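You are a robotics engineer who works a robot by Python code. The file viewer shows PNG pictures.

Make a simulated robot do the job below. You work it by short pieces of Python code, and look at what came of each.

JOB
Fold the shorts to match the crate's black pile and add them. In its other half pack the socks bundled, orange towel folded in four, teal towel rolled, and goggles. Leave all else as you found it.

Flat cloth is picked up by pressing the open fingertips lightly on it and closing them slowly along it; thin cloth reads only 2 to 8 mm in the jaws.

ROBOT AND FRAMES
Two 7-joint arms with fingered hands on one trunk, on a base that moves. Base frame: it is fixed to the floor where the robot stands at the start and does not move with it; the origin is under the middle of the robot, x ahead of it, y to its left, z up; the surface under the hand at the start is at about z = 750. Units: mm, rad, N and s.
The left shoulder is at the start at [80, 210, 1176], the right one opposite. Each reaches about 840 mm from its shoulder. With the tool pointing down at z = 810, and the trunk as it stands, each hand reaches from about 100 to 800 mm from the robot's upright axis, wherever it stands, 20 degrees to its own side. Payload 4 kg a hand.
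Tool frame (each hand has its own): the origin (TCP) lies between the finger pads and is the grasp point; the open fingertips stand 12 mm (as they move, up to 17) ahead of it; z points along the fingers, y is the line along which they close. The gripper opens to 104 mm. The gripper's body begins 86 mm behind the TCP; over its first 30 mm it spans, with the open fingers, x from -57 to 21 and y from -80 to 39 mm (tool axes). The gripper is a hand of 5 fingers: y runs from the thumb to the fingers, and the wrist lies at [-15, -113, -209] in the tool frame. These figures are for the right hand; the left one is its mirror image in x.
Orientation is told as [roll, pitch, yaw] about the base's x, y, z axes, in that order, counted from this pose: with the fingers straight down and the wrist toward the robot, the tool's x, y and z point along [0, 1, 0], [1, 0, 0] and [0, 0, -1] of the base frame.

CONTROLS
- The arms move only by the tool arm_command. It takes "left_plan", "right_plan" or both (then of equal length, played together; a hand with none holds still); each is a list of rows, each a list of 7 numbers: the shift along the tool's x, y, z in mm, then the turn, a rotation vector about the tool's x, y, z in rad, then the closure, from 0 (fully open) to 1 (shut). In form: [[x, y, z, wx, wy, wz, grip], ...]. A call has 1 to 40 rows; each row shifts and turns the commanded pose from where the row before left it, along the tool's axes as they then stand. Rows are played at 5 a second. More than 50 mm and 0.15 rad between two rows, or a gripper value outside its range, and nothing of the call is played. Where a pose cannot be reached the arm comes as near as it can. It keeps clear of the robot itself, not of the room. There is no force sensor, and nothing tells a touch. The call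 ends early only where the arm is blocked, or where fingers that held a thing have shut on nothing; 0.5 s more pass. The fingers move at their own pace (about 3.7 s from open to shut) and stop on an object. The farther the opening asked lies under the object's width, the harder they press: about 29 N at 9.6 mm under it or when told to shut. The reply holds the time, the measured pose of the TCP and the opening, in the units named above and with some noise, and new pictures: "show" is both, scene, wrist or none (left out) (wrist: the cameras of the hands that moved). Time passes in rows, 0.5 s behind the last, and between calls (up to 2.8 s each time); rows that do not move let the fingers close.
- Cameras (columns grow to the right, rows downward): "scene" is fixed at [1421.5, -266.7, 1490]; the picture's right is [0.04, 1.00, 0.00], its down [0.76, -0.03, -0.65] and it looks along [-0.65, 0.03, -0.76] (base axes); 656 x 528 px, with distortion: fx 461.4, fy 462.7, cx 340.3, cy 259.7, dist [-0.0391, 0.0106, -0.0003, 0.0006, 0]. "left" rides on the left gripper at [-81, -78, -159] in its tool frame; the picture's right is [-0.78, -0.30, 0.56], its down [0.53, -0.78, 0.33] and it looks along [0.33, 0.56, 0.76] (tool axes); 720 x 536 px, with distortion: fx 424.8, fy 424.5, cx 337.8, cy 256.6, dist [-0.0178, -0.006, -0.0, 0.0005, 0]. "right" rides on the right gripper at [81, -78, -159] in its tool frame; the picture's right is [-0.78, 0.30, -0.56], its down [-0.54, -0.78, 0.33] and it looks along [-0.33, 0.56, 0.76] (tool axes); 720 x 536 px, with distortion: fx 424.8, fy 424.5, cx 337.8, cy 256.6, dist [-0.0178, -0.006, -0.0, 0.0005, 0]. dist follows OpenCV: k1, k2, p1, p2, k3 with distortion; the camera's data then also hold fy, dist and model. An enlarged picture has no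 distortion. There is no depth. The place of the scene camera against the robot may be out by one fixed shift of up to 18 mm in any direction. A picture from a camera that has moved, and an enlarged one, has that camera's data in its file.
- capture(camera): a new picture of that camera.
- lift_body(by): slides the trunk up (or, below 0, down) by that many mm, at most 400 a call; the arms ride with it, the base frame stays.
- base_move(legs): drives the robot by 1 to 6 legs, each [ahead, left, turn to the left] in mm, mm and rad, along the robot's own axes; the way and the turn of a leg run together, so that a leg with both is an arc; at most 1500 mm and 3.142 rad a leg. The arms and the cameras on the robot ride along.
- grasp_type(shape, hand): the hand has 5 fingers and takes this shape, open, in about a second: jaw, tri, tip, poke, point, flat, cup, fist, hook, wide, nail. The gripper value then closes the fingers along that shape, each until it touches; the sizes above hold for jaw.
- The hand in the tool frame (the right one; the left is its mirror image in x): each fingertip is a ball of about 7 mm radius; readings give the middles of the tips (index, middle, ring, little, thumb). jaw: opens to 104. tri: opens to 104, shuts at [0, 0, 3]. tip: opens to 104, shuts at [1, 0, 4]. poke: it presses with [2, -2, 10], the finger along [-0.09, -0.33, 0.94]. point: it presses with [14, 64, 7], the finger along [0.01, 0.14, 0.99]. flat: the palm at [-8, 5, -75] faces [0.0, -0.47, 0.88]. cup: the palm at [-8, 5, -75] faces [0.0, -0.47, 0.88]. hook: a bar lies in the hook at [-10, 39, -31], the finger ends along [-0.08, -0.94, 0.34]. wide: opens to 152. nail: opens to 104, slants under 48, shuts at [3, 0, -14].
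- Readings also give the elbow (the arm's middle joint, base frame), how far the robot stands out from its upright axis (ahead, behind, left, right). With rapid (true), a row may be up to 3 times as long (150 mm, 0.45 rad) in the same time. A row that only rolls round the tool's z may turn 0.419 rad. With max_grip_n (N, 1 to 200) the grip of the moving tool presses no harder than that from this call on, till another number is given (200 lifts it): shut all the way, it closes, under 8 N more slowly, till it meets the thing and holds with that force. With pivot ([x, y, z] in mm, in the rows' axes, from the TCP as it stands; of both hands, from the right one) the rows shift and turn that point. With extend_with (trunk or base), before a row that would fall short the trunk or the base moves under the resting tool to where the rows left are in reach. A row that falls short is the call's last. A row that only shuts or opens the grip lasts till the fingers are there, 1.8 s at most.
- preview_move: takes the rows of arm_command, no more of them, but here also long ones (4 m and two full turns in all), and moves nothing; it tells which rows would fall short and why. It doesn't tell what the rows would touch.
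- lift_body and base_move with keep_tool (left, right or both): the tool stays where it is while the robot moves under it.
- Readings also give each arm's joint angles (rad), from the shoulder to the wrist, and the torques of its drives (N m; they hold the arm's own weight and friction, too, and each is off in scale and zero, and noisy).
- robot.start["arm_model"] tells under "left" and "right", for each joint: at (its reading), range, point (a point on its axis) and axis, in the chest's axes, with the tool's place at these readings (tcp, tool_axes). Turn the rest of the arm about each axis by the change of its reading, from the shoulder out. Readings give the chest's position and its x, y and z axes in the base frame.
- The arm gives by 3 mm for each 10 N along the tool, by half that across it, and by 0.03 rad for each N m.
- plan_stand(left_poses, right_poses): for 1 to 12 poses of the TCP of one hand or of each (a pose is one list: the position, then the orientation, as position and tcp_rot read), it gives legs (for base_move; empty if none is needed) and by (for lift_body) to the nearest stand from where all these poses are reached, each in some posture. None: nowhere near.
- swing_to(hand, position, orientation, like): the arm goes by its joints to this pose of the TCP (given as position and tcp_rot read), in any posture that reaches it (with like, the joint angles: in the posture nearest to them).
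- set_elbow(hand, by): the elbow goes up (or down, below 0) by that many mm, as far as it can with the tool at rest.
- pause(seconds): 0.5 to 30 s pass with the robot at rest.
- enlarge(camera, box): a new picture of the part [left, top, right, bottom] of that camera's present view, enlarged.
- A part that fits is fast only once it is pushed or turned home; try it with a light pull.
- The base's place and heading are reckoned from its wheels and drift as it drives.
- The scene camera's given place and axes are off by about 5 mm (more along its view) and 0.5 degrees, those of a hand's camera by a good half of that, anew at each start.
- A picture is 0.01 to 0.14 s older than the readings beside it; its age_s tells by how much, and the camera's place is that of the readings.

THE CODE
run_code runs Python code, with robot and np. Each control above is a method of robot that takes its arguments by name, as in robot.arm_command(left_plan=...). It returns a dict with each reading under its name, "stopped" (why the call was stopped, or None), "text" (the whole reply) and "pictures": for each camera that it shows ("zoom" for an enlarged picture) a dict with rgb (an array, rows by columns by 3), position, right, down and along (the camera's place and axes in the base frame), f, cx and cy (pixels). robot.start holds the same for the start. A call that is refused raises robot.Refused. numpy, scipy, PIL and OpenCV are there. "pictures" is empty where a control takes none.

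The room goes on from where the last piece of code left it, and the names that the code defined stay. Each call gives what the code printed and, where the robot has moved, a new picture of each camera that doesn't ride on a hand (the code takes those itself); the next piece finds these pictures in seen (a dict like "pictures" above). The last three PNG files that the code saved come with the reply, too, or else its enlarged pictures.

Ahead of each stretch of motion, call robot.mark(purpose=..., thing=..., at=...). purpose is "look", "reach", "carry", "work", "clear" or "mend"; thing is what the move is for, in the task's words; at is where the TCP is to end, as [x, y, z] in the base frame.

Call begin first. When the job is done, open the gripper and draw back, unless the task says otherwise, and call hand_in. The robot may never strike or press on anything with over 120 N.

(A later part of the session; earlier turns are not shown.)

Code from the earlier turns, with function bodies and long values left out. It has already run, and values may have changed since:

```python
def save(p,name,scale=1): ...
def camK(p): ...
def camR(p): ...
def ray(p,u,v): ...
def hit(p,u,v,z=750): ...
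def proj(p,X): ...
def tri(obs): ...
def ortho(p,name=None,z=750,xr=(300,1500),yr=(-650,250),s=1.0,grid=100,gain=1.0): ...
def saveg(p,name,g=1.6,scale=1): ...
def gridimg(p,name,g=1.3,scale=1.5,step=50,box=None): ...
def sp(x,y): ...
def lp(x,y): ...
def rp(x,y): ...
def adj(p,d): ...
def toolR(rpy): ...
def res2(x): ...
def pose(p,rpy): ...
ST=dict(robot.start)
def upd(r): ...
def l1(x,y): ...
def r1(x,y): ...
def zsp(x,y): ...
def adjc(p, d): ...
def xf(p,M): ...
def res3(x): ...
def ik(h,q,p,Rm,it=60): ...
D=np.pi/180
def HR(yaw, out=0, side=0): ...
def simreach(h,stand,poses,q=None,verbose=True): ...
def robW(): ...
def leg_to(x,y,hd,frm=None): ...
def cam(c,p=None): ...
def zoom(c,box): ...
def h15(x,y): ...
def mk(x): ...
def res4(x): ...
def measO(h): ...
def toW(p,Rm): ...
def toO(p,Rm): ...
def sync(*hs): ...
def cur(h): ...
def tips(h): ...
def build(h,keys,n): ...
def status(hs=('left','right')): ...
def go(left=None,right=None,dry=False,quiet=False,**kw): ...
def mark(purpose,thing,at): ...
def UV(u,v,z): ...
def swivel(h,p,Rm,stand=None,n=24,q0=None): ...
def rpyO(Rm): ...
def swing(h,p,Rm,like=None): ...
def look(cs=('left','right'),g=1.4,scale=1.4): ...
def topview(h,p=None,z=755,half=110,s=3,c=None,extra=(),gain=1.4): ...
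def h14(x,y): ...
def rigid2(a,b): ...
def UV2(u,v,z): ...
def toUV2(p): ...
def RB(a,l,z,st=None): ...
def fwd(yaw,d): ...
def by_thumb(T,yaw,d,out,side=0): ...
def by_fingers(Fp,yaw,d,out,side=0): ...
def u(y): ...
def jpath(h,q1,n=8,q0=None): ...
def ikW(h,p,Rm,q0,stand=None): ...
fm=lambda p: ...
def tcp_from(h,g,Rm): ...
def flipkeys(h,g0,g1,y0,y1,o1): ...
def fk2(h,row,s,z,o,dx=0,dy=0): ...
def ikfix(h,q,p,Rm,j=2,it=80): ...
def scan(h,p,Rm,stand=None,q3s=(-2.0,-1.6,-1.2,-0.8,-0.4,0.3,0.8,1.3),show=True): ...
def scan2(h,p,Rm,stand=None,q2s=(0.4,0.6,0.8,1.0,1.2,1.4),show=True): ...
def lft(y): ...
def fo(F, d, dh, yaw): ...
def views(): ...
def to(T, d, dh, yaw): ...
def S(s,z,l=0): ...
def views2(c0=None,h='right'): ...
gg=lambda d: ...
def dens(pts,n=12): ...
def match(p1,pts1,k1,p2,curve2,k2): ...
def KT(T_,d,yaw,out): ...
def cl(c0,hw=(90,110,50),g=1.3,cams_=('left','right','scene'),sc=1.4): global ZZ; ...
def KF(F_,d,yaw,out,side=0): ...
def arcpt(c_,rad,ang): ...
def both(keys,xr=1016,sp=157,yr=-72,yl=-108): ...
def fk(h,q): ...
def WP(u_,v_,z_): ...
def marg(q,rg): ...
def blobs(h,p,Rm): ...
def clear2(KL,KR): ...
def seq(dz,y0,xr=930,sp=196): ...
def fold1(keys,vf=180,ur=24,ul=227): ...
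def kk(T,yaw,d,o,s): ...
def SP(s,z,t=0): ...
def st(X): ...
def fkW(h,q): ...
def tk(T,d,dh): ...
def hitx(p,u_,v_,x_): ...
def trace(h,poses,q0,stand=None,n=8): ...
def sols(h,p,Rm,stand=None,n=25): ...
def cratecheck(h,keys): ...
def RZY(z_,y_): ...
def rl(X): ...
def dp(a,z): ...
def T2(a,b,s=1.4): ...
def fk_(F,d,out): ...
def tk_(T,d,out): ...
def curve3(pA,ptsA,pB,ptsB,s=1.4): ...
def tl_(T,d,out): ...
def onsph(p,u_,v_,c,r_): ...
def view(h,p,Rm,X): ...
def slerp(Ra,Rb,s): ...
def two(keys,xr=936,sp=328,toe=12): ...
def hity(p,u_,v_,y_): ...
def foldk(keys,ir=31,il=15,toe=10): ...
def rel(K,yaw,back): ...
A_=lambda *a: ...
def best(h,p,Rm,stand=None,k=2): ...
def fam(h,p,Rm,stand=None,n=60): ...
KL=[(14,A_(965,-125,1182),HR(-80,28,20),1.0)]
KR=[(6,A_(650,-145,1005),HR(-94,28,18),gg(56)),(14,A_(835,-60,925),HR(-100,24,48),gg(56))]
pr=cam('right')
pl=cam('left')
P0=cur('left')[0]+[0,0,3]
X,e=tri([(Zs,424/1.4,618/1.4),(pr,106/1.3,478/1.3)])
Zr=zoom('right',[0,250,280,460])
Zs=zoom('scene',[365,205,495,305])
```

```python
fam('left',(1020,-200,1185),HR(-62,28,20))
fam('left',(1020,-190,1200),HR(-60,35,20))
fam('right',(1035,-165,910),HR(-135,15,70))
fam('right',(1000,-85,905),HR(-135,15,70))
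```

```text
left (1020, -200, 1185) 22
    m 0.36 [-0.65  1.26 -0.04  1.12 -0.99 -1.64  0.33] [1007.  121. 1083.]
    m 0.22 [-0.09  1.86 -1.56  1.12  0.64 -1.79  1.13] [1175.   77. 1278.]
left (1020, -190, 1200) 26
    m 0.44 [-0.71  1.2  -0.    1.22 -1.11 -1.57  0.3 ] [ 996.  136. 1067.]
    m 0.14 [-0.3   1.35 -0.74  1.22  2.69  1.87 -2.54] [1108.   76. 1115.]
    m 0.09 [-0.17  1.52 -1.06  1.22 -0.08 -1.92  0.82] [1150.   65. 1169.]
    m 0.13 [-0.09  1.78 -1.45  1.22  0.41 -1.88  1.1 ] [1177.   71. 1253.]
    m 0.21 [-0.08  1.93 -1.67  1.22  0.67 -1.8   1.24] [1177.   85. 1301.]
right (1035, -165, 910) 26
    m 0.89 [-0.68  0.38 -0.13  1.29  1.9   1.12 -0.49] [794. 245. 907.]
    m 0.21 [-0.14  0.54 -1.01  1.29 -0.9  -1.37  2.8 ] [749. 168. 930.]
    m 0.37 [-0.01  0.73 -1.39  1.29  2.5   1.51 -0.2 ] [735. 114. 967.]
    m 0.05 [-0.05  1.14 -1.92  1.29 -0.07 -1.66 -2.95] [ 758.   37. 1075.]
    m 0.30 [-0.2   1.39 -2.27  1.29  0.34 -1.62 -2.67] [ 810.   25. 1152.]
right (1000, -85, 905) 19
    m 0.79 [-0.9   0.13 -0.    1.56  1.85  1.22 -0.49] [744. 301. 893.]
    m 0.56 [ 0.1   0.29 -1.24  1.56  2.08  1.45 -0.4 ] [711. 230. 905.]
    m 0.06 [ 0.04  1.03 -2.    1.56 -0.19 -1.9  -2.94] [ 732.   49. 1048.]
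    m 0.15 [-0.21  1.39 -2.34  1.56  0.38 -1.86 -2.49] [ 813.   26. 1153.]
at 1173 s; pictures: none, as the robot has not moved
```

```python
Zr=zoom('right',[0,230,280,440]); saveg(Zr,'s2.png',1.3,1.4)
Zs=zoom('scene',[365,205,495,305]); saveg(Zs,'s3.png',1.5,1.4)
```

```text
at 1173 s; pictures: s2.png, s3.png
```

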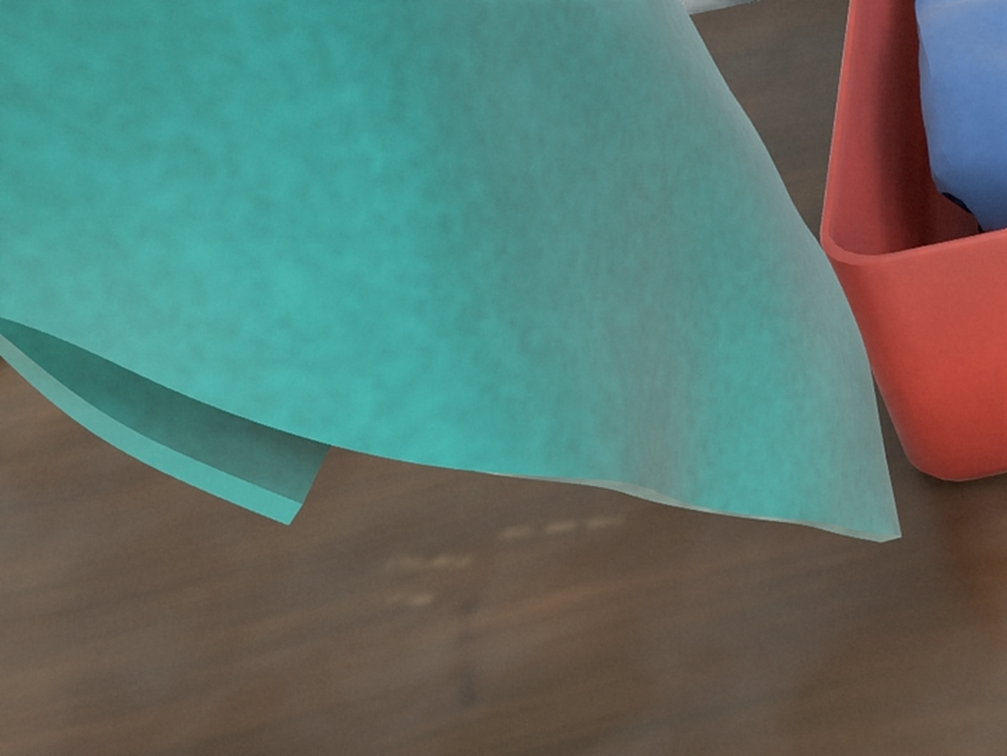

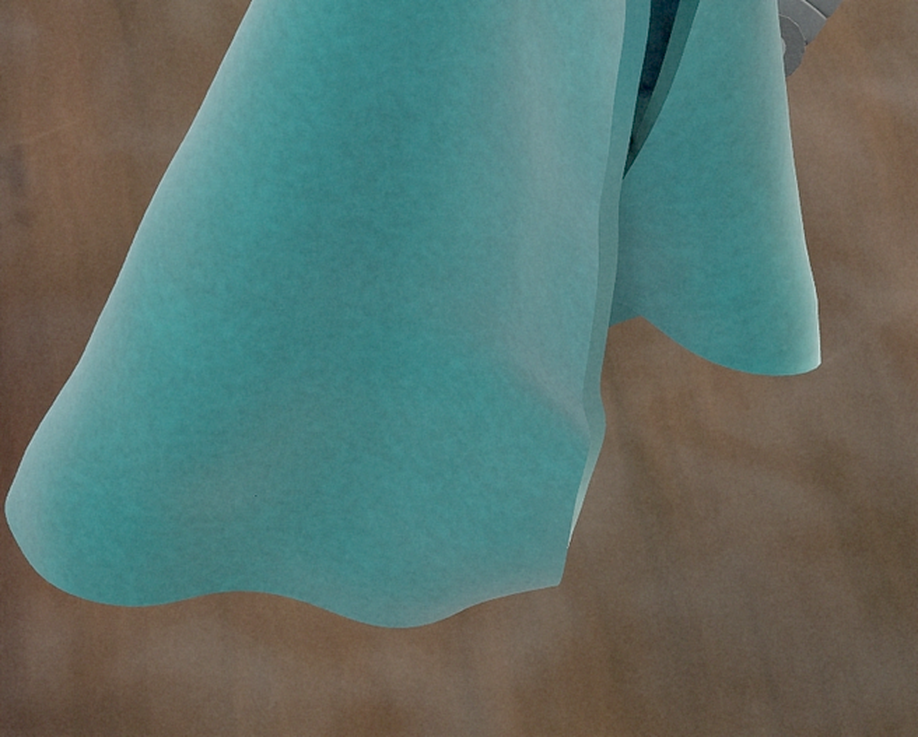

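```python
print('K2',T2((560,583),(292,515)))
curve3(Zr,[(292,515),(200,475),(110,425),(30,360),(0,335)],Zs,[(560,583),(575,520),(590,470),(597,430),(595,370),(600,300),(610,200)])
print('hem')
for uv,rr in [((890,538),(355,365)),((700,505),(310,325)),((500,472),(275,290)),((330,445),(255,270)),((150,385),(240,250)),((0,320),(228,238))]:
    print(uv,[onsph(Zr,uv[0]/1.4,uv[1]/1.4,P0,r_)[1] for r_ in rr])
print('lobeR',[onsph(Zs,815/1.4,368/1.4,P0,r_) for r_ in (230,245,260)])
print('lobeL',[onsph(Zs,8/1.4,510/1.4,P0,r_) for r_ in (300,320)])
```

```text
K2 (array([982., -94., 898.]), array([4., 4.]))
(292, 515) [969.4 -84.6 909.7] 0.01
(200, 475) [981.9 -90.  916.1] 0.0
(110, 425) [992.1 -94.2 925.3] 0.02
(30, 360) [997.6 -96.6 937.8] 0.0
(0, 335) [999.3 -97.2 942.6] 0.01
hem
(890, 538) [array([ 903., -124.,  835.]), array([ 907., -134.,  825.])]
(700, 505) [array([ 922., -100.,  879.]), array([ 931., -117.,  862.])]
(500, 472) [array([934., -78., 916.]), array([948., -99., 897.])]
(330, 445) [array([942., -65., 938.]), array([962., -89., 917.])]
(150, 385) [array([957., -66., 953.]), array([974., -84., 939.])]
(0, 320) [array([970., -68., 964.]), array([989., -88., 951.])]
lobeR [[array([1191., -156., 1212.]), array([985., -50., 969.])], [array([1204., -162., 1226.]), array([973., -43., 954.])], [array([1215., -168., 1240.]), array([961., -37., 940.])]]
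lobeL [[array([1232., -248., 1244.]), array([ 959., -213.,  898.])], [array([1249., -250., 1265.]), array([ 943., -211.,  877.])]]
at 1173 s; pictures: none, as the robot has not moved
```

```python
KL=[(10,A_(1030,-225,1190),HR(-56,33,20),1.0),(16,None,None,None)]
KR=[(6,A_(870,-70,922),HR(-110,20,58),gg(52)),(16,A_(975,-100,922),HR(-132,12,76),gg(46))]
go(left=KL,right=KR,dry=True); print(clear2(KL,KR)[-2:])
KR2=KR+[(22,A_(1046,-198,925),HR(-132,12,78),gg(46))]
go(right=KR2,dry=True)
print(view('right',KR[-1][1],KR[-1][2],(1024,-186,910)),view('right',KR[-1][1],KR[-1][2],(1006,-147,960)))
```

```text
left max step 19.1 rot 0.040
right max step 13.7 rot 0.041
every row is in reach
left fingertips at the last pose, as now bent (base frame): [[1061.0, -228.0, 1191.0], [1073.0, -215.0, 1194.0], [1082.0, -201.0, 1201.0], [1087.0, -192.0, 1218.0], [1061.0, -214.0, 1187.0]]
right fingertips at the last pose, as now bent (base frame): [[985.0, -113.0, 930.0], [982.0, -110.0, 913.0], [976.0, -105.0, 898.0], [965.0, -94.0, 887.0], [1028.0, -76.0, 921.0]]
left model: max err 0.3 lowest elbow [1187.   67. 1215.] last elbow [1153.   65. 1226.] q [-0.17  1.69 -1.35  0.98  0.26 -1.82  1.01]
right model: max err 0.3 lowest elbow [718. 323. 893.] last elbow [718. 323. 893.] q [ 1.78 -0.02 -2.53  1.68 -1.29 -0.95  2.68]
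[(219, 305), (223, 301)]
right max step 24.6 rot 0.041
every row is in reach
right fingertips at the last pose, as now bent (base frame): [[1060.0, -208.0, 933.0], [1057.0, -206.0, 917.0], [1051.0, -201.0, 901.0], [1041.0, -191.0, 889.0], [1103.0, -171.0, 925.0]]
right model: max err 0.3 lowest elbow [735. 322. 893.] last elbow [883. 307. 935.] q [ 1.84 -0.57 -2.11  1.23 -1.81 -0.53  2.78]
(238, 342, 269) (206, 296, 212)
at 1173 s; pictures: scene
```

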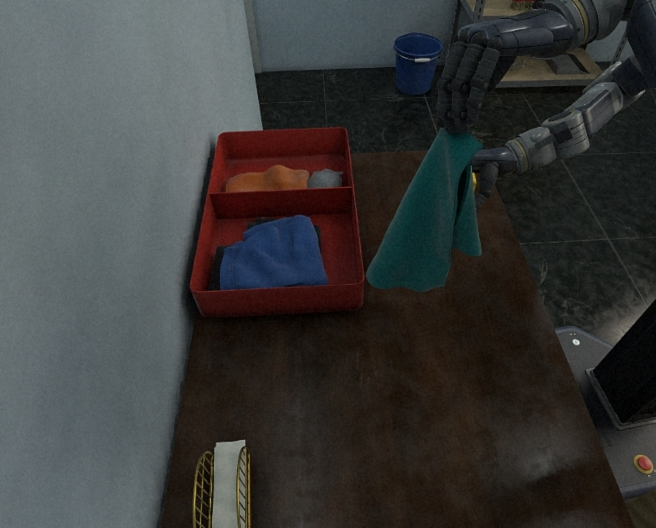

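```python
r=robot.set_elbow(hand='right',by=90); upd(r); status(['right'])
go(left=KL,right=KR,dry=True)
go(right=KR2,dry=True)
```

```text
right at [836.1 -60.5 926.2] off [ 1.1 -0.5  1.2] rot off [-0.2 -0.2  0.2] open 40.8 elbow [ 471.  243. 1055.] q [ 1.38  1.05 -2.3   2.17 -0.59 -0.96  2.49] tq [0.69, 5.83, 4.53, 6.73, -0.73, -0.1, -0.05]
   tips [[6.3, 28.1, 4.3], [-11.7, 28.2, 4.2], [-28.0, 28.6, -0.7], [-41.4, 29.9, -12.5], [-0.2, -29.4, 2.9]] low z [929.  915.6 906.6 904.1 909.3]
t 1174.1 chest z 1193.1
left max step 19.1 rot 0.040
right max step 13.7 rot 0.041
every row is in reach
left fingertips at the last pose, as now bent (base frame): [[1061.0, -228.0, 1191.0], [1073.0, -215.0, 1194.0], [1082.0, -201.0, 1201.0], [1087.0, -192.0, 1218.0], [1061.0, -214.0, 1187.0]]
right fingertips at the last pose, as now bent (base frame): [[985.0, -113.0, 930.0], [982.0, -110.0, 913.0], [976.0, -105.0, 898.0], [965.0, -94.0, 887.0], [1028.0, -76.0, 921.0]]
left model: max err 0.3 lowest elbow [1187.   66. 1215.] last elbow [1153.   65. 1226.] q [-0.16  1.69 -1.35  0.99  0.26 -1.82  1.01]
right model: max err 0.3 lowest elbow [738. 345. 895.] last elbow [738. 345. 895.] q [ 0.97 -0.1  -1.64  1.68 -1.35 -0.86  2.65]
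right max step 24.6 rot 0.041
every row is in reach
right fingertips at the last pose, as now bent (base frame): [[1060.0, -208.0, 933.0], [1057.0, -206.0, 917.0], [1051.0, -201.0, 901.0], [1041.0, -191.0, 889.0], [1103.0, -171.0, 925.0]]
right model: max err 0.3 lowest elbow [736. 344. 895.] last elbow [888. 309. 938.] q [ 1.81 -0.59 -2.06  1.23 -1.84 -0.51  2.79]
at 1174 s; pictures: scene
```

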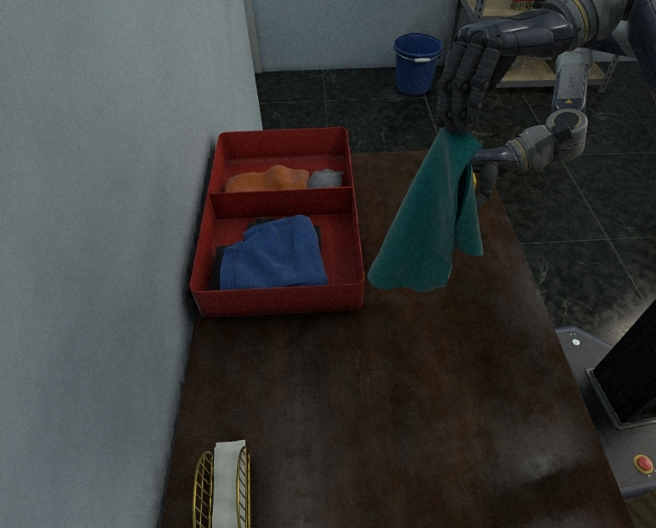

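```python
qR=np.array(ST['right_joint angles'])
for X,yaw,out,side in [((1046,-198,925),-122,12,68),((1046,-198,925),-122,20,60),((1000,-180,925),-122,15,66),((1000,-180,925),-125,25,62),((980,-160,925),-120,15,70),((1000,-180,925),-115,8,70)]:
    Rm=HR(yaw,out,side); z_=Rm[:,2]; print(yaw,out,side,'z heading %.0f incl %.0f'%(np.degrees(np.arctan2(z_[1],z_[0])),np.degrees(np.arcsin(-z_[2]))))
    h_=np.array([z_[0],z_[1],0])/np.hypot(z_[0],z_[1])
    trace('right',[cur('right'),(A_(*X)-110*h_,Rm),(A_(*X),Rm)],qR)
```

```text
-122 12 68 z heading -45 incl 21
   [ 968. -120.  925.] err 0.0 [ 0.78  0.48 -1.75  1.78 -0.75 -1.1   2.59] elbow [626. 209. 930.]
   [1046. -198.  925.] err 0.0 [ 0.19  0.7  -1.33  1.38 -0.61 -1.1   2.71] elbow [697. 123. 961.]
-122 20 60 z heading -55 incl 28
   [ 983. -108.  925.] err 0.1 [ 0.43  0.44 -1.5   1.73 -0.8  -1.38  2.45] elbow [672. 195. 922.]
   [1046. -198.  925.] err 0.0 [ 0.02  0.73 -1.22  1.31 -0.6  -1.31  2.58] elbow [731. 114. 966.]
-122 15 66 z heading -48 incl 23
   [927. -98. 925.] err 0.0 [ 1.05  0.5  -2.    1.9  -0.79 -1.16  2.58] elbow [597. 233. 935.]
   [1000. -180.  925.] err 0.0 [ 0.36  0.59 -1.38  1.53 -0.67 -1.13  2.59] elbow [671. 157. 942.]
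-125 25 62 z heading -63 incl 25
   [950. -82. 925.] err 0.3 [ 0.57  0.16 -1.52  1.77 -1.12 -1.34  2.43] elbow [690. 276. 897.]
   [1000. -180.  925.] err 0.2 [ 0.06  0.58 -1.16  1.4  -0.8  -1.39  2.59] elbow [720. 151. 939.]
-120 15 70 z heading -46 incl 19
   [903. -81. 925.] err 0.0 [ 1.28  0.58 -2.23  1.96 -0.87 -1.07  2.74] elbow [561. 254. 950.]
   [ 980. -160.  925.] err 0.0 [ 0.58  0.44 -1.46  1.63 -0.8  -0.98  2.59] elbow [656. 207. 921.]
-115 8 70 z heading -34 incl 20
   [ 908. -119.  925.] err 0.3 [ 1.2   0.76 -2.04  1.89 -0.63 -0.75  2.73] elbow [533. 225. 982.]
   [1000. -180.  925.] err 0.0 [ 0.62  0.72 -1.63  1.58 -0.54 -0.82  2.7 ] elbow [616. 145. 969.]
at 1174 s; pictures: none, as the robot has not moved
```

```python
mark('reach','teal towel',[1046,-198,922])
KL=[(10,A_(1030,-225,1190),HR(-55,33,20),1.0),(16,None,None,None)]
KR=[(6,A_(875,-80,905),HR(-108,22,54),gg(52)),(16,A_(975,-115,887),HR(-121,18,62),gg(48))]
go(left=KL,right=KR,dry=True)
r=go(left=KL,right=KR)
```

```text
left max step 19.1 rot 0.041
right max step 12.4 rot 0.026
every row is in reach
left fingertips at the last pose, as now bent (base frame): [[1061.0, -228.0, 1191.0], [1073.0, -214.0, 1194.0], [1082.0, -201.0, 1201.0], [1086.0, -192.0, 1218.0], [1061.0, -214.0, 1187.0]]
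right fingertips at the last pose, as now bent (base frame): [[990.0, -130.0, 896.0], [983.0, -127.0, 881.0], [973.0, -121.0, 868.0], [959.0, -110.0, 861.0], [1027.0, -88.0, 883.0]]
left model: max err 0.0 lowest elbow [1187.   66. 1215.] last elbow [1149.   65. 1227.] q [-0.18  1.7  -1.35  0.97  0.26 -1.83  1.02]
right model: max err 0.0 lowest elbow [657. 224. 915.] last elbow [657. 224. 915.] q [ 0.64  0.37 -1.64  1.66 -0.88 -1.18  2.55]
left at [1029.5 -226.9 1192.9] off [-0.5 -1.9  2.9] rot off [ 0.2 -0.3 -0.3] open 0.0 elbow [1149.   65. 1227.] q [-0.18  1.7  -1.34  0.96  0.25 -1.83  1.  ] tq [0.37, 14.59, 3.32, 0.94, -1.45, 0.26, 0.03]
   tips [[-7.7, 7.9, 4.3], [11.7, 2.4, 5.4], [29.0, -1.6, 0.9], [42.0, 2.5, -12.7], [-0.1, -4.1, 3.5]] low z [1183.9 1187.  1194.5 1211.8 1181. ]
right at [ 977.2 -114.6  888.1] off [2.2 0.4 1.1] rot off [-0.1  0.   0.4] open 33.5 elbow [656. 221. 915.] q [ 0.63  0.38 -1.65  1.67 -0.87 -1.19  2.55] tq [0.57, 4.77, 2.43, 8.54, -0.89, 0.46, -0.03]
   tips [[5.2, 23.7, 4.3], [-10.3, 24.3, 3.5], [-26.7, 24.4, -0.2], [-41.5, 26.9, -11.3], [-0.8, -24.8, 2.8]] low z [887.2 874.  861.2 853.4 875.5]
t 1178.4 chest z 1192.3
at 1178 s; pictures: scene
```

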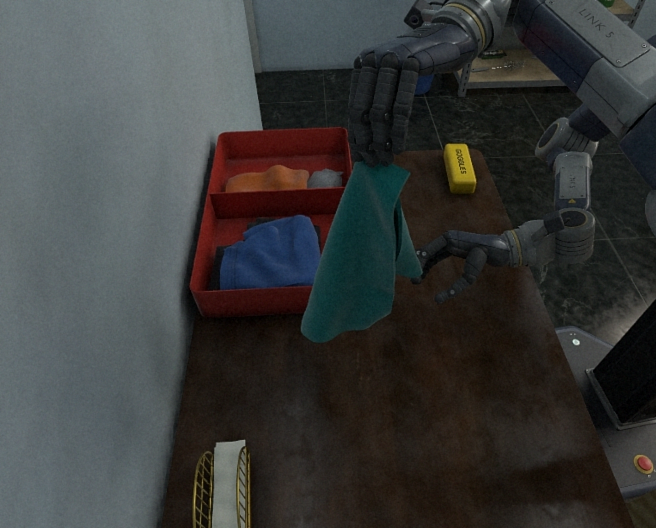

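```python
pr=cam('right'); saveg(pr,'s1.png',1.3,1.2)
cl((1030,-195,920),(110,130,60),cams_=('right','scene')); Zr=ZZ['right']; Zs=ZZ['scene']
```

```text
at 1181 s; pictures: s1.png, s2.png, s3.png
```

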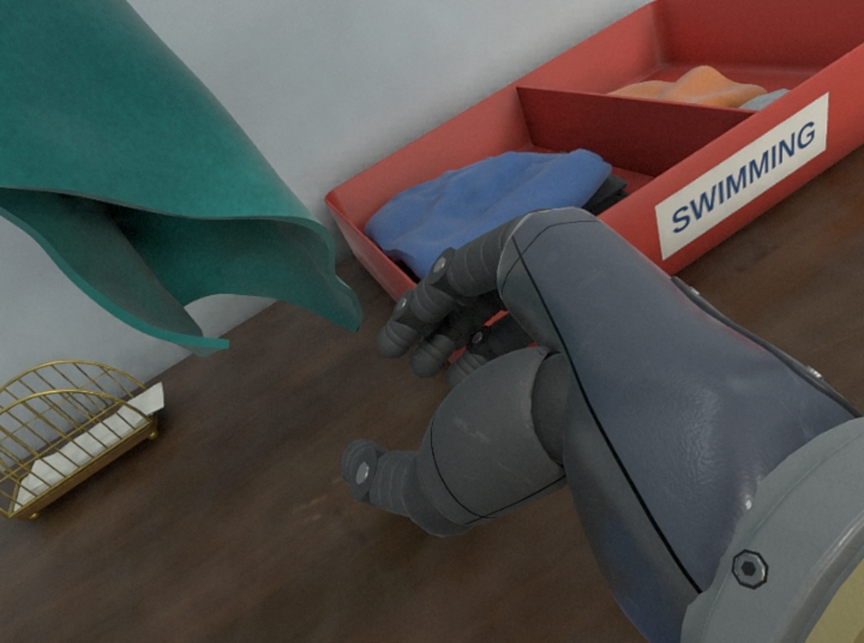

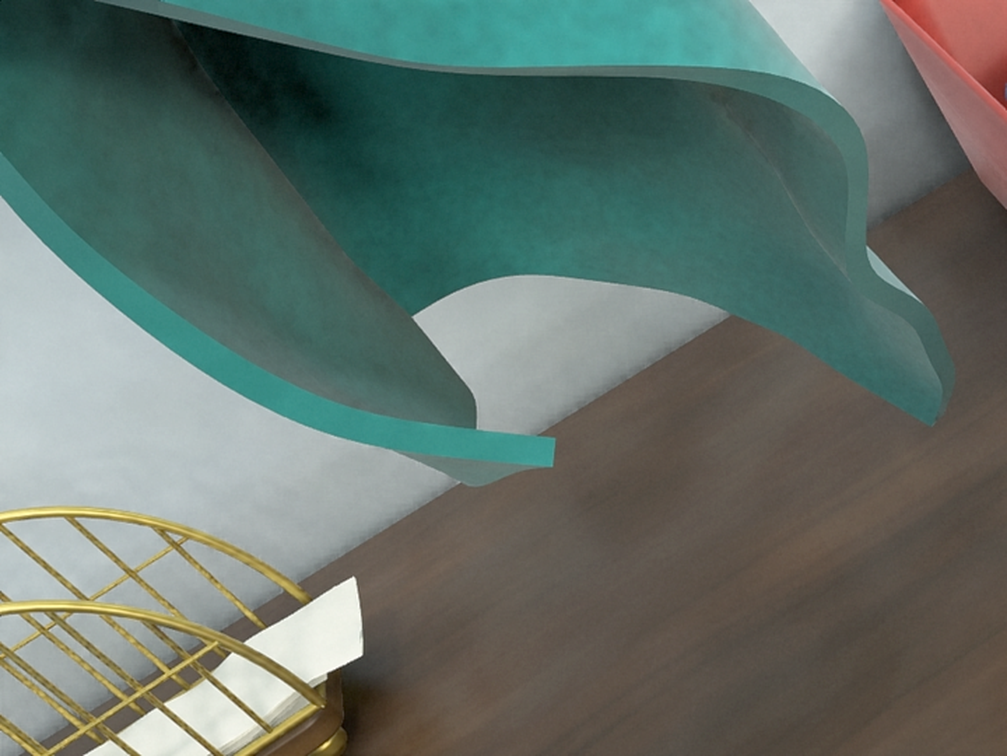

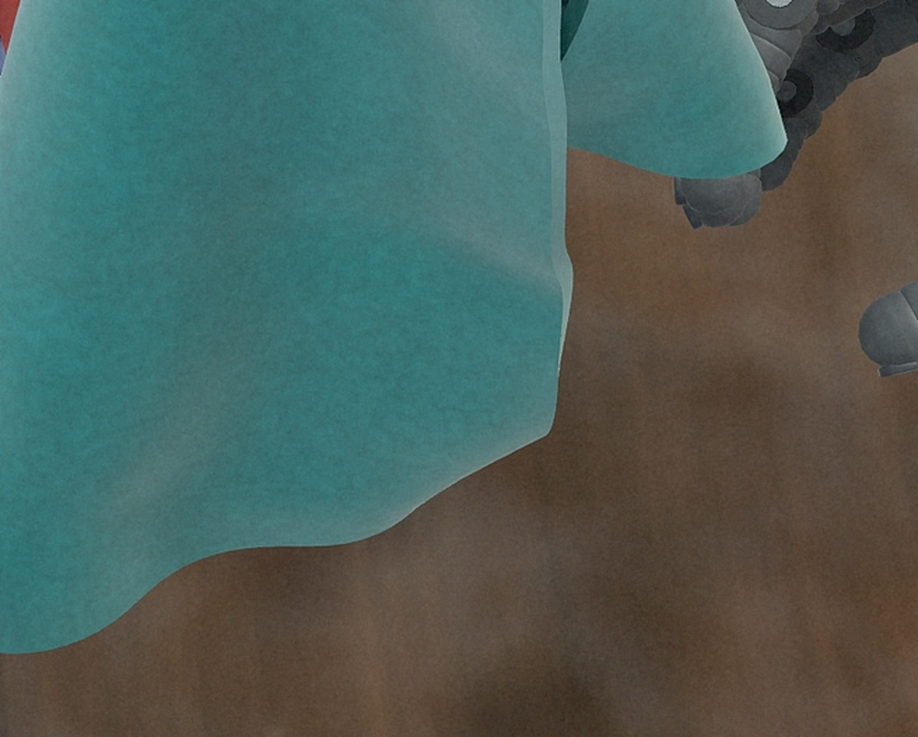

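```python
P0=cur('left')[0]
Zr=zoom('right',[10,150,310,375]); saveg(Zr,'s2.png',1.3,1.4)
Zs=zoom('scene',[320,260,440,350]); saveg(Zs,'s3.png',1.5,1.4)
```

```text
at 1184 s; pictures: s2.png, s3.png
```

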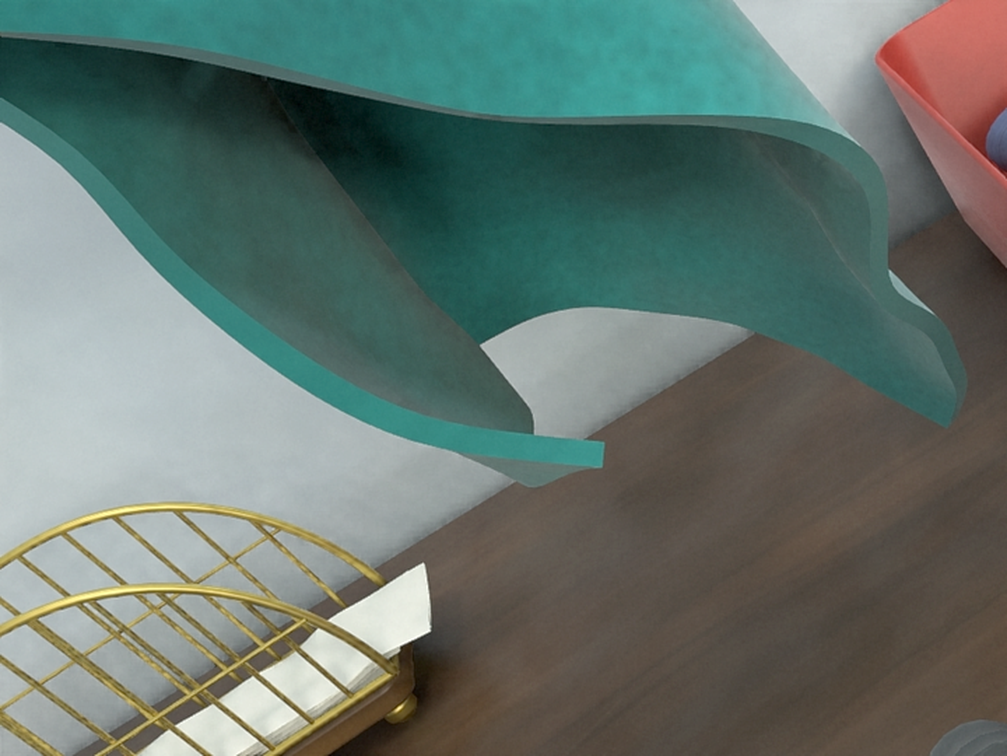

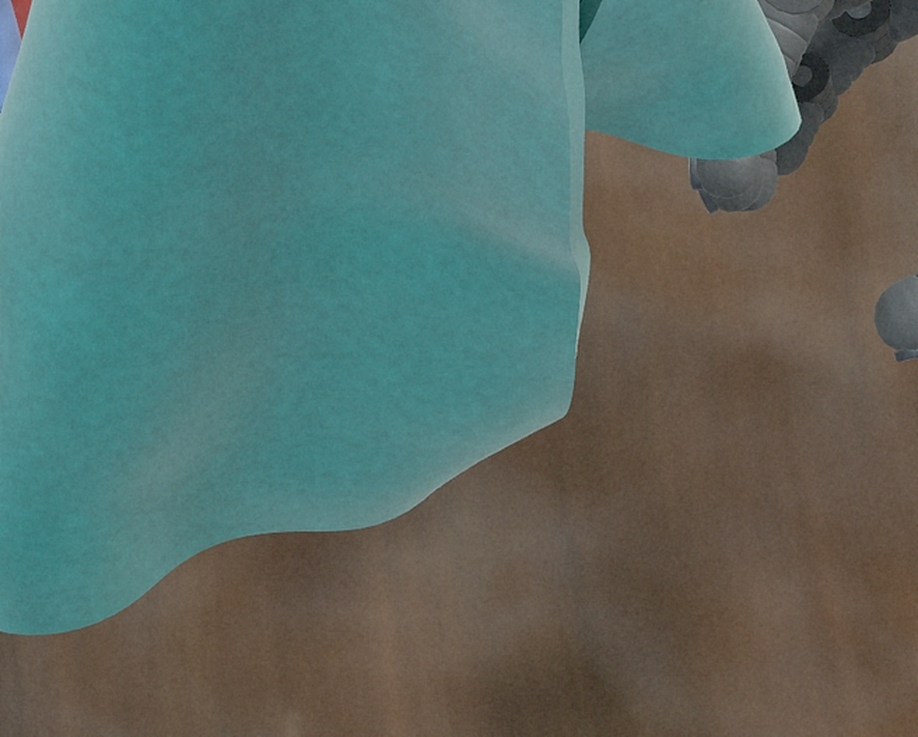

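```python
print('K2',T2((570,410),(603,455)))
curve3(Zr,[(603,455),(520,445),(430,428),(340,392),(250,333),(170,262),(90,175),(10,112)],Zs,[(566,416),(575,370),(580,320),(584,260),(577,220),(577,120),(575,40),(570,-40)])
print('E4'); curve3(Zr,[(570,472),(535,483),(533,420)],Zs,[(566,416),(500,450),(440,487),(400,517),(340,531),(250,537)])
for uv,rr in [((950,425),(355,365)),((870,180),(300,320)),((700,122),(270,290)),((450,112),(250,265)),((250,68),(235,250)),((20,38),(225,235))]:
    print(uv,[onsph(Zr,uv[0]/1.4,uv[1]/1.4,P0,r_)[1] for r_ in rr])
print(HR(-121,18,62).round(2))
```

```text
K2 (array([1032., -179.,  910.]), array([4.9, 4.9]))
(603, 455) [1026.3 -175.   915.7] 0.05
(520, 445) [1035.6 -177.2  923.5] 0.04
(430, 428) [1044.6 -179.4  932.6] 0.03
(340, 392) [1051.2 -181.   944. ] 0.03
(250, 333) [1055.1 -182.2  957.8] 0.02
(170, 262) [1056.3 -182.9  971.5] 0.03
(90, 175) [1056.1 -183.7  985.9] 0.02
(10, 112) [1058.6 -185.8  996.7] 0.04
E4
(570, 472) [1048.  -232.8  887.1] 0.0
(535, 483) [1051.8 -223.6  893.6] 0.01
(533, 420) [1051.1 -240.9  895.8] 2.36
(950, 425) [array([ 979., -247.,  839.]), array([ 979., -261.,  830.])]
(870, 180) [array([ 965., -255.,  899.]), array([ 964., -290.,  884.])]
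(700, 122) [array([ 989., -262.,  926.]), array([ 991., -302.,  913.])]
(450, 112) [array([1032., -284.,  947.]), array([1038., -314.,  940.])]
(250, 68) [array([1062., -302.,  970.]), array([1070., -330.,  966.])]
(20, 38) [array([1097., -314.,  994.]), array([1102., -331.,  993.])]
[[ 0.4  -0.72  0.56]
 [-0.24 -0.67 -0.7 ]
 [ 0.88  0.15 -0.45]]
at 1184 s; pictures: none, as the robot has not moved
```

```python
KR=[(4,A_(1012,-152,902),HR(-122,20,62),gg(46)),(9,A_(1044,-193,919),HR(-122,22,62),gg(42))]
r=go(right=KR)
cl((1040,-190,920),(110,100,45),cams_=('right','scene')); Zr=ZZ['right']; Zs=ZZ['scene']
```

```text
right at [1045.1 -192.6  920.3] off [1.1 0.4 1.3] rot off [-0.2  0.1  0.4] open 27.1 elbow [732. 123. 959.] q [ 0.01  0.7  -1.22  1.31 -0.67 -1.33  2.64] tq [0.57, 10.1, 3.59, 6.43, -0.98, 0.25, 0.02]
   tips [[5.7, 20.8, 3.3], [-11.2, 21.0, 4.3], [-27.0, 21.3, 0.2], [-43.0, 23.2, -11.1], [0.1, -22.1, 2.9]] low z [920.6 905.3 893.2 884.3 908.2]
t 1187.3 chest z 1192.9
at 1188 s; pictures: scene, s2.png, s3.png
```

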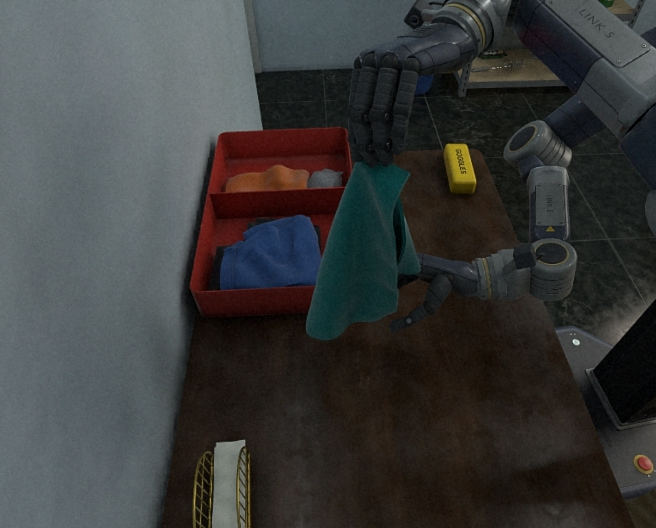

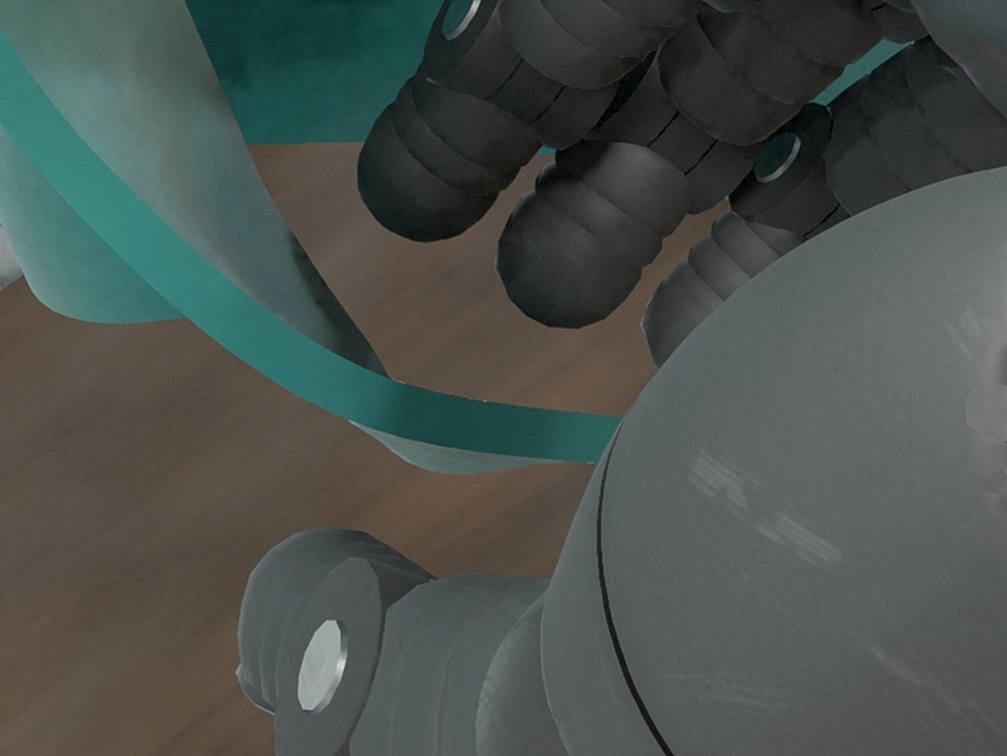

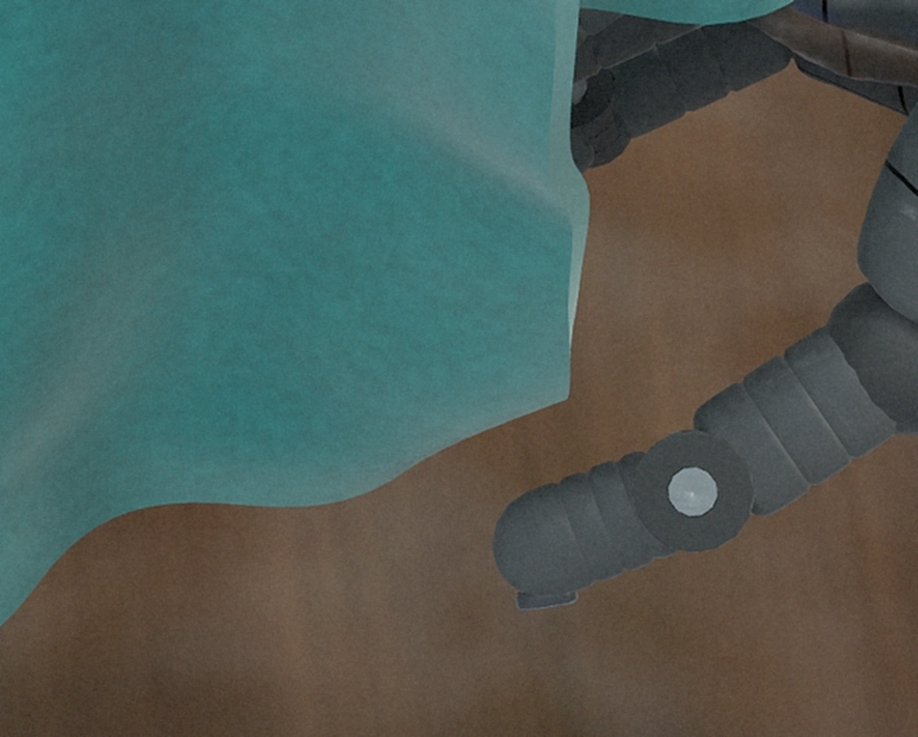

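```python
pc,Rc=cur('right')
ptsB=np.array([(568,400),(574,340),(580,270),(580,210),(562,150),(562,80),(565,0)],float)
tt=np.linspace(0,len(ptsB)-1,200); B_=np.c_[np.interp(tt,range(len(ptsB)),ptsB[:,0]),np.interp(tt,range(len(ptsB)),ptsB[:,1])]
for a in [(610,438),(480,422),(360,392),(250,330),(130,220),(20,100)]:
    X,e=min((tri([(Zr,a[0]/1.4,a[1]/1.4),(Zs,b[0]/1.4,b[1]/1.4)]) for b in B_),key=lambda r:r[1][0]); print(a,X.round(),round(e[0],1),'tool',(Rc.T@(X-pc)).round())
print([ (np.ravel(proj(Zs,t_))*1.4).round() for t_ in tips('right')], (np.ravel(proj(Zs,pc))*1.4).round())
```

```text
(610, 438) [1037. -174.  922.] 0.0 tool [ -5.  -5. -19.]
(480, 422) [1045. -176.  930.] 0.0 tool [  6.  -9. -17.]
(360, 392) [1052. -178.  938.] 0.0 tool [ 16. -12. -16.]
(250, 330) [1056. -179.  948.] 0.0 tool [ 27. -13. -17.]
(130, 220) [1059. -180.  962.] 0.0 tool [ 41. -12. -21.]
(20, 100) [1061. -181.  975.] 0.0 tool [ 53. -10. -25.]
[array([329., 306.]), array([342., 330.]), array([377., 327.]), array([438., 285.]), array([544., 528.])] [447. 400.]
at 1188 s; pictures: none, as the robot has not moved
```

```python
p1=pc+Rc@np.array([2,-5,0.])
r=go(right=[(6,p1,Rc,1.0),(8,p1,Rc,1.0)],max_grip_n=14)
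cl((1045,-190,920),(110,100,45),cams_=('right','scene'))
```

```text
right at [1050.1 -190.2  921.4] off [1.4 0.2 1.5] rot off [-0.2  0.1  0.4] open 10.0 elbow [736. 122. 960.] q [-0.01  0.7  -1.21  1.3  -0.67 -1.34  2.64] tq [0.24, 10.54, 3.68, 6.73, -0.9, 0.17, -0.05]
   tips [[7.0, 10.6, 2.7], [-10.2, 10.4, 2.7], [-26.9, 6.4, -0.1], [-42.9, 9.0, -11.8], [1.0, -4.1, -0.9]] low z [921.3 906.1 891.8 883.2 914.9]
t 1190.5 chest z 1192.9
at 1191 s; pictures: scene, s2.png, s3.png
```

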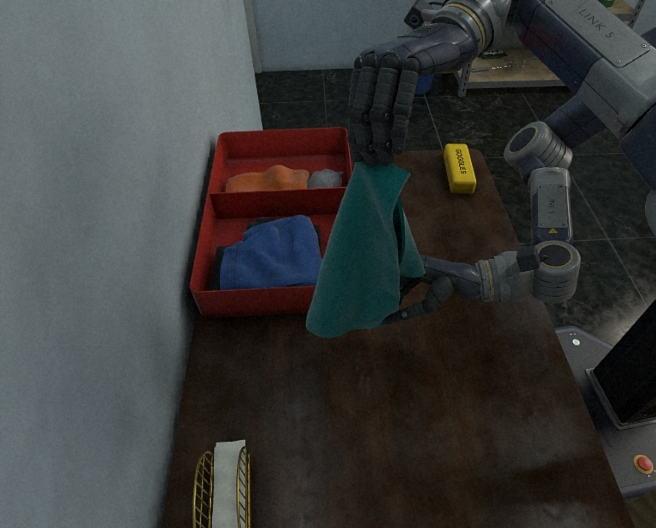

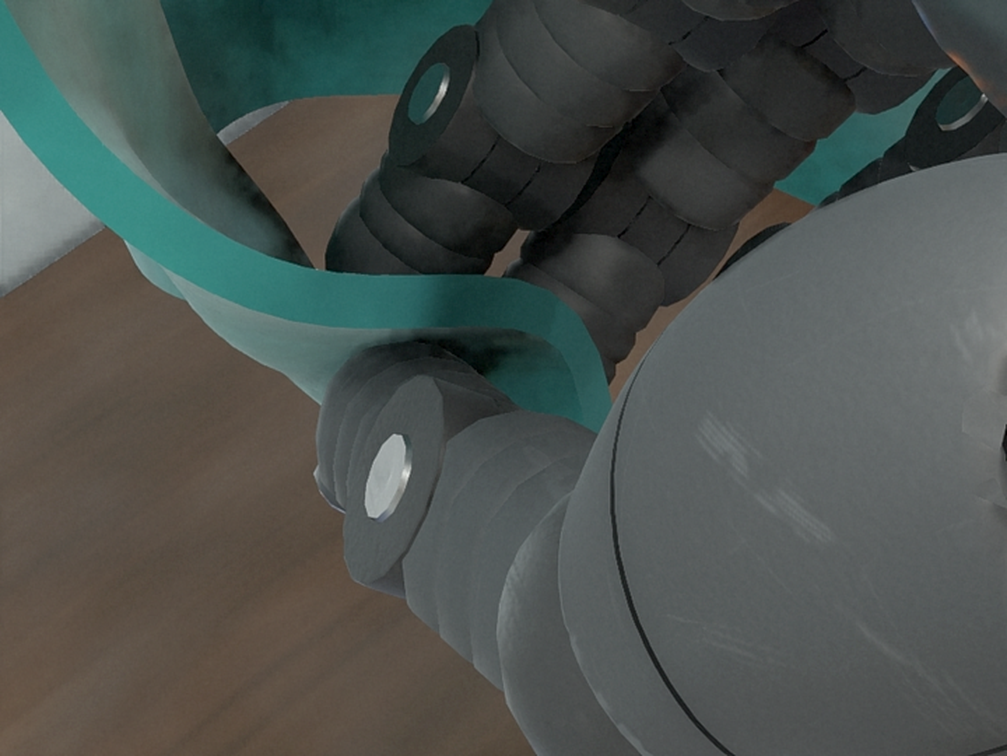

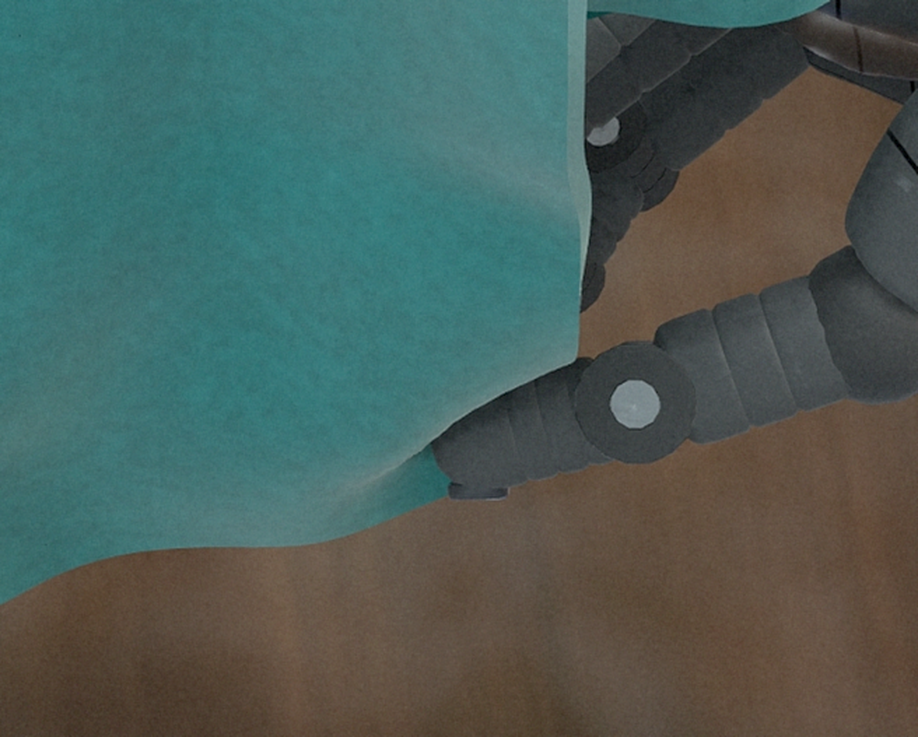

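```python
pl0,Rl0=cur('left'); pr0,Rr0=cur('right')
c0=(pl0+pr0)/2; d0=(pl0-pr0); L0=np.linalg.norm(d0); d0/=L0; print(L0)
al=-20*D; d1=A_(np.cos(al),np.sin(al),0); c1=A_(1085,-160,1045)
Rl1=HR(-50,6,28); Rr1=HR(-106,16,12)
KL=[];KR=[]
for n_,s_ in [(5,.2),(10,.45),(15,.7),(21,1.0)]:
    dm=(1-s_)*d0+s_*d1+A_(0,-0.35,0)*np.sin(np.pi*s_)*0.6; dm/=np.linalg.norm(dm); c_=c0+(c1-c0)*s_; L_=L0-4*np.sin(np.pi*s_)
    KL.append((n_,c_+dm*L_/2,slerp(Rl0,Rl1,s_),1.0)); KR.append((n_,c_-dm*L_/2,slerp(Rr0,Rr1,s_),1.0))
    print(KL[-1][1].round(),KR[-1][1].round())
go(left=KL,right=KR,dry=True); print(clear2(KL,KR))
```

```text
272.9533283293222
[1070. -245. 1178.] [1027. -152.  928.]
[1125. -259. 1143.] [ 995. -113.  958.]
[1174. -247. 1096.] [ 968. -102. 1000.]
[1213. -207. 1045.] [ 957. -113. 1045.]
left max step 14.6 rot 0.027
right max step 13.1 rot 0.047
every row is in reach
left fingertips at the last pose, as now bent (base frame): [[1246.0, -202.0, 1042.0], [1255.0, -187.0, 1050.0], [1262.0, -175.0, 1061.0], [1268.0, -173.0, 1080.0], [1243.0, -189.0, 1045.0]]
right fingertips at the last pose, as now bent (base frame): [[991.0, -117.0, 1047.0], [974.0, -113.0, 1044.0], [959.0, -105.0, 1042.0], [942.0, -99.0, 1051.0], [989.0, -101.0, 1045.0]]
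left model: max err 0.2 lowest elbow [1244.   80. 1163.] last elbow [1244.   80. 1163.] q [ 0.14  1.49 -1.26  0.89  0.42 -1.83  0.88]
right model: max err 0.3 lowest elbow [703. 137. 950.] last elbow [ 709.   56. 1035.] q [ 0.14  1.05 -1.04  1.82  0.06 -1.95  1.37]
[(177, 273), (180, 273), (182, 271), (184, 271), (186, 271), (189, 270), (191, 270), (186, 269), (180, 269), (171, 269), (162, 268), (152, 268), (142, 268), (133, 269), (124, 270), (116, 270), (108, 271), (98, 272), (89, 272), (79, 273), (68, 273)]
at 1191 s; pictures: scene
```

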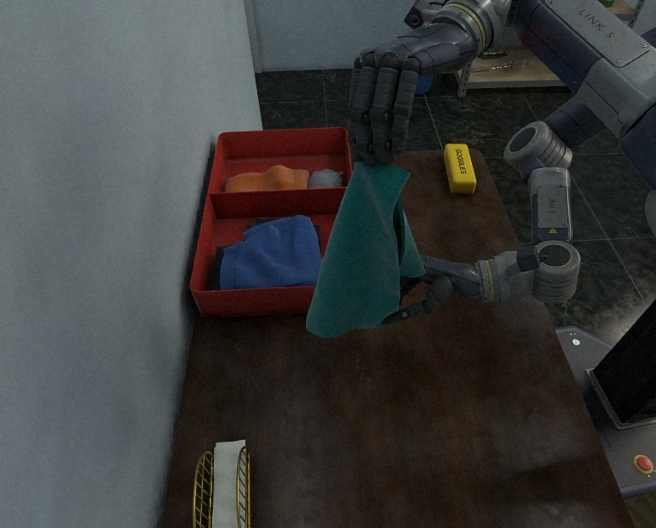

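```python
c1=A_(1085,-160,1038); Rl1=HR(-52,8,24); Rr1=HR(-100,23,16)
KL=[];KR=[]
for n_,s_ in [(5,.2),(10,.45),(15,.7),(21,1.0)]:
    dm=(1-s_)*d0+s_*d1+A_(0,-0.35,0)*np.sin(np.pi*s_)*0.6; dm/=np.linalg.norm(dm); c_=c0+(c1-c0)*s_; L_=L0-4*np.sin(np.pi*s_)
    KL.append((n_,c_+dm*L_/2,slerp(Rl0,Rl1,s_),1.0)); KR.append((n_,c_-dm*L_/2,slerp(Rr0,Rr1,s_),1.0))
mark('work','teal towel',KR[-1][1].tolist())
r=go(left=KL,right=KR)
Zs=zoom('scene',[320,150,560,400]); saveg(Zs,'s3.png',1.5,1.4)
pr=cam('right'); saveg(pr,'s2.png',1.3,1.2)
pl=cam('left'); saveg(pl,'s1.png',1.3,1.2)
```

```text
left at [1214.1 -208.5 1040.9] off [ 0.8 -1.8  2.9] rot off [ 0.2 -0.2 -0.1] open 0.0 elbow [1265.   91. 1154.] q [ 0.22  1.46 -1.25  1.03  0.41 -1.8   0.91] tq [0.58, 14.92, 3.94, 1.41, -1.47, 0.03, -0.05]
   tips [[-7.7, 7.9, 4.3], [11.4, 1.8, 4.7], [29.0, -1.6, 0.9], [42.0, 2.5, -12.7], [-0.1, -4.1, 3.5]] low z [1027.8 1034.6 1044.8 1063.  1030.2]
right at [ 958.8 -112.6 1038.9] off [2.1 0.8 0.9] rot off [-0.4 -0.   0.2] open 8.7 elbow [ 683.   73. 1015.] q [ 0.24  0.96 -1.16  1.94 -0.07 -1.81  1.4 ] tq [1.2, 9.24, 4.51, 4.0, -0.88, 0.54, 0.03]
   tips [[6.4, 9.7, 3.5], [-10.9, 9.2, 3.0], [-26.9, 6.4, -0.1], [-42.9, 9.0, -11.8], [1.6, -5.3, 1.5]] low z [1034.3 1029.7 1027.  1033.9 1029. ]
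t 1195.4 chest z 1192.7
at 1197 s; pictures: scene, s3.png, s2.png, s1.png
```

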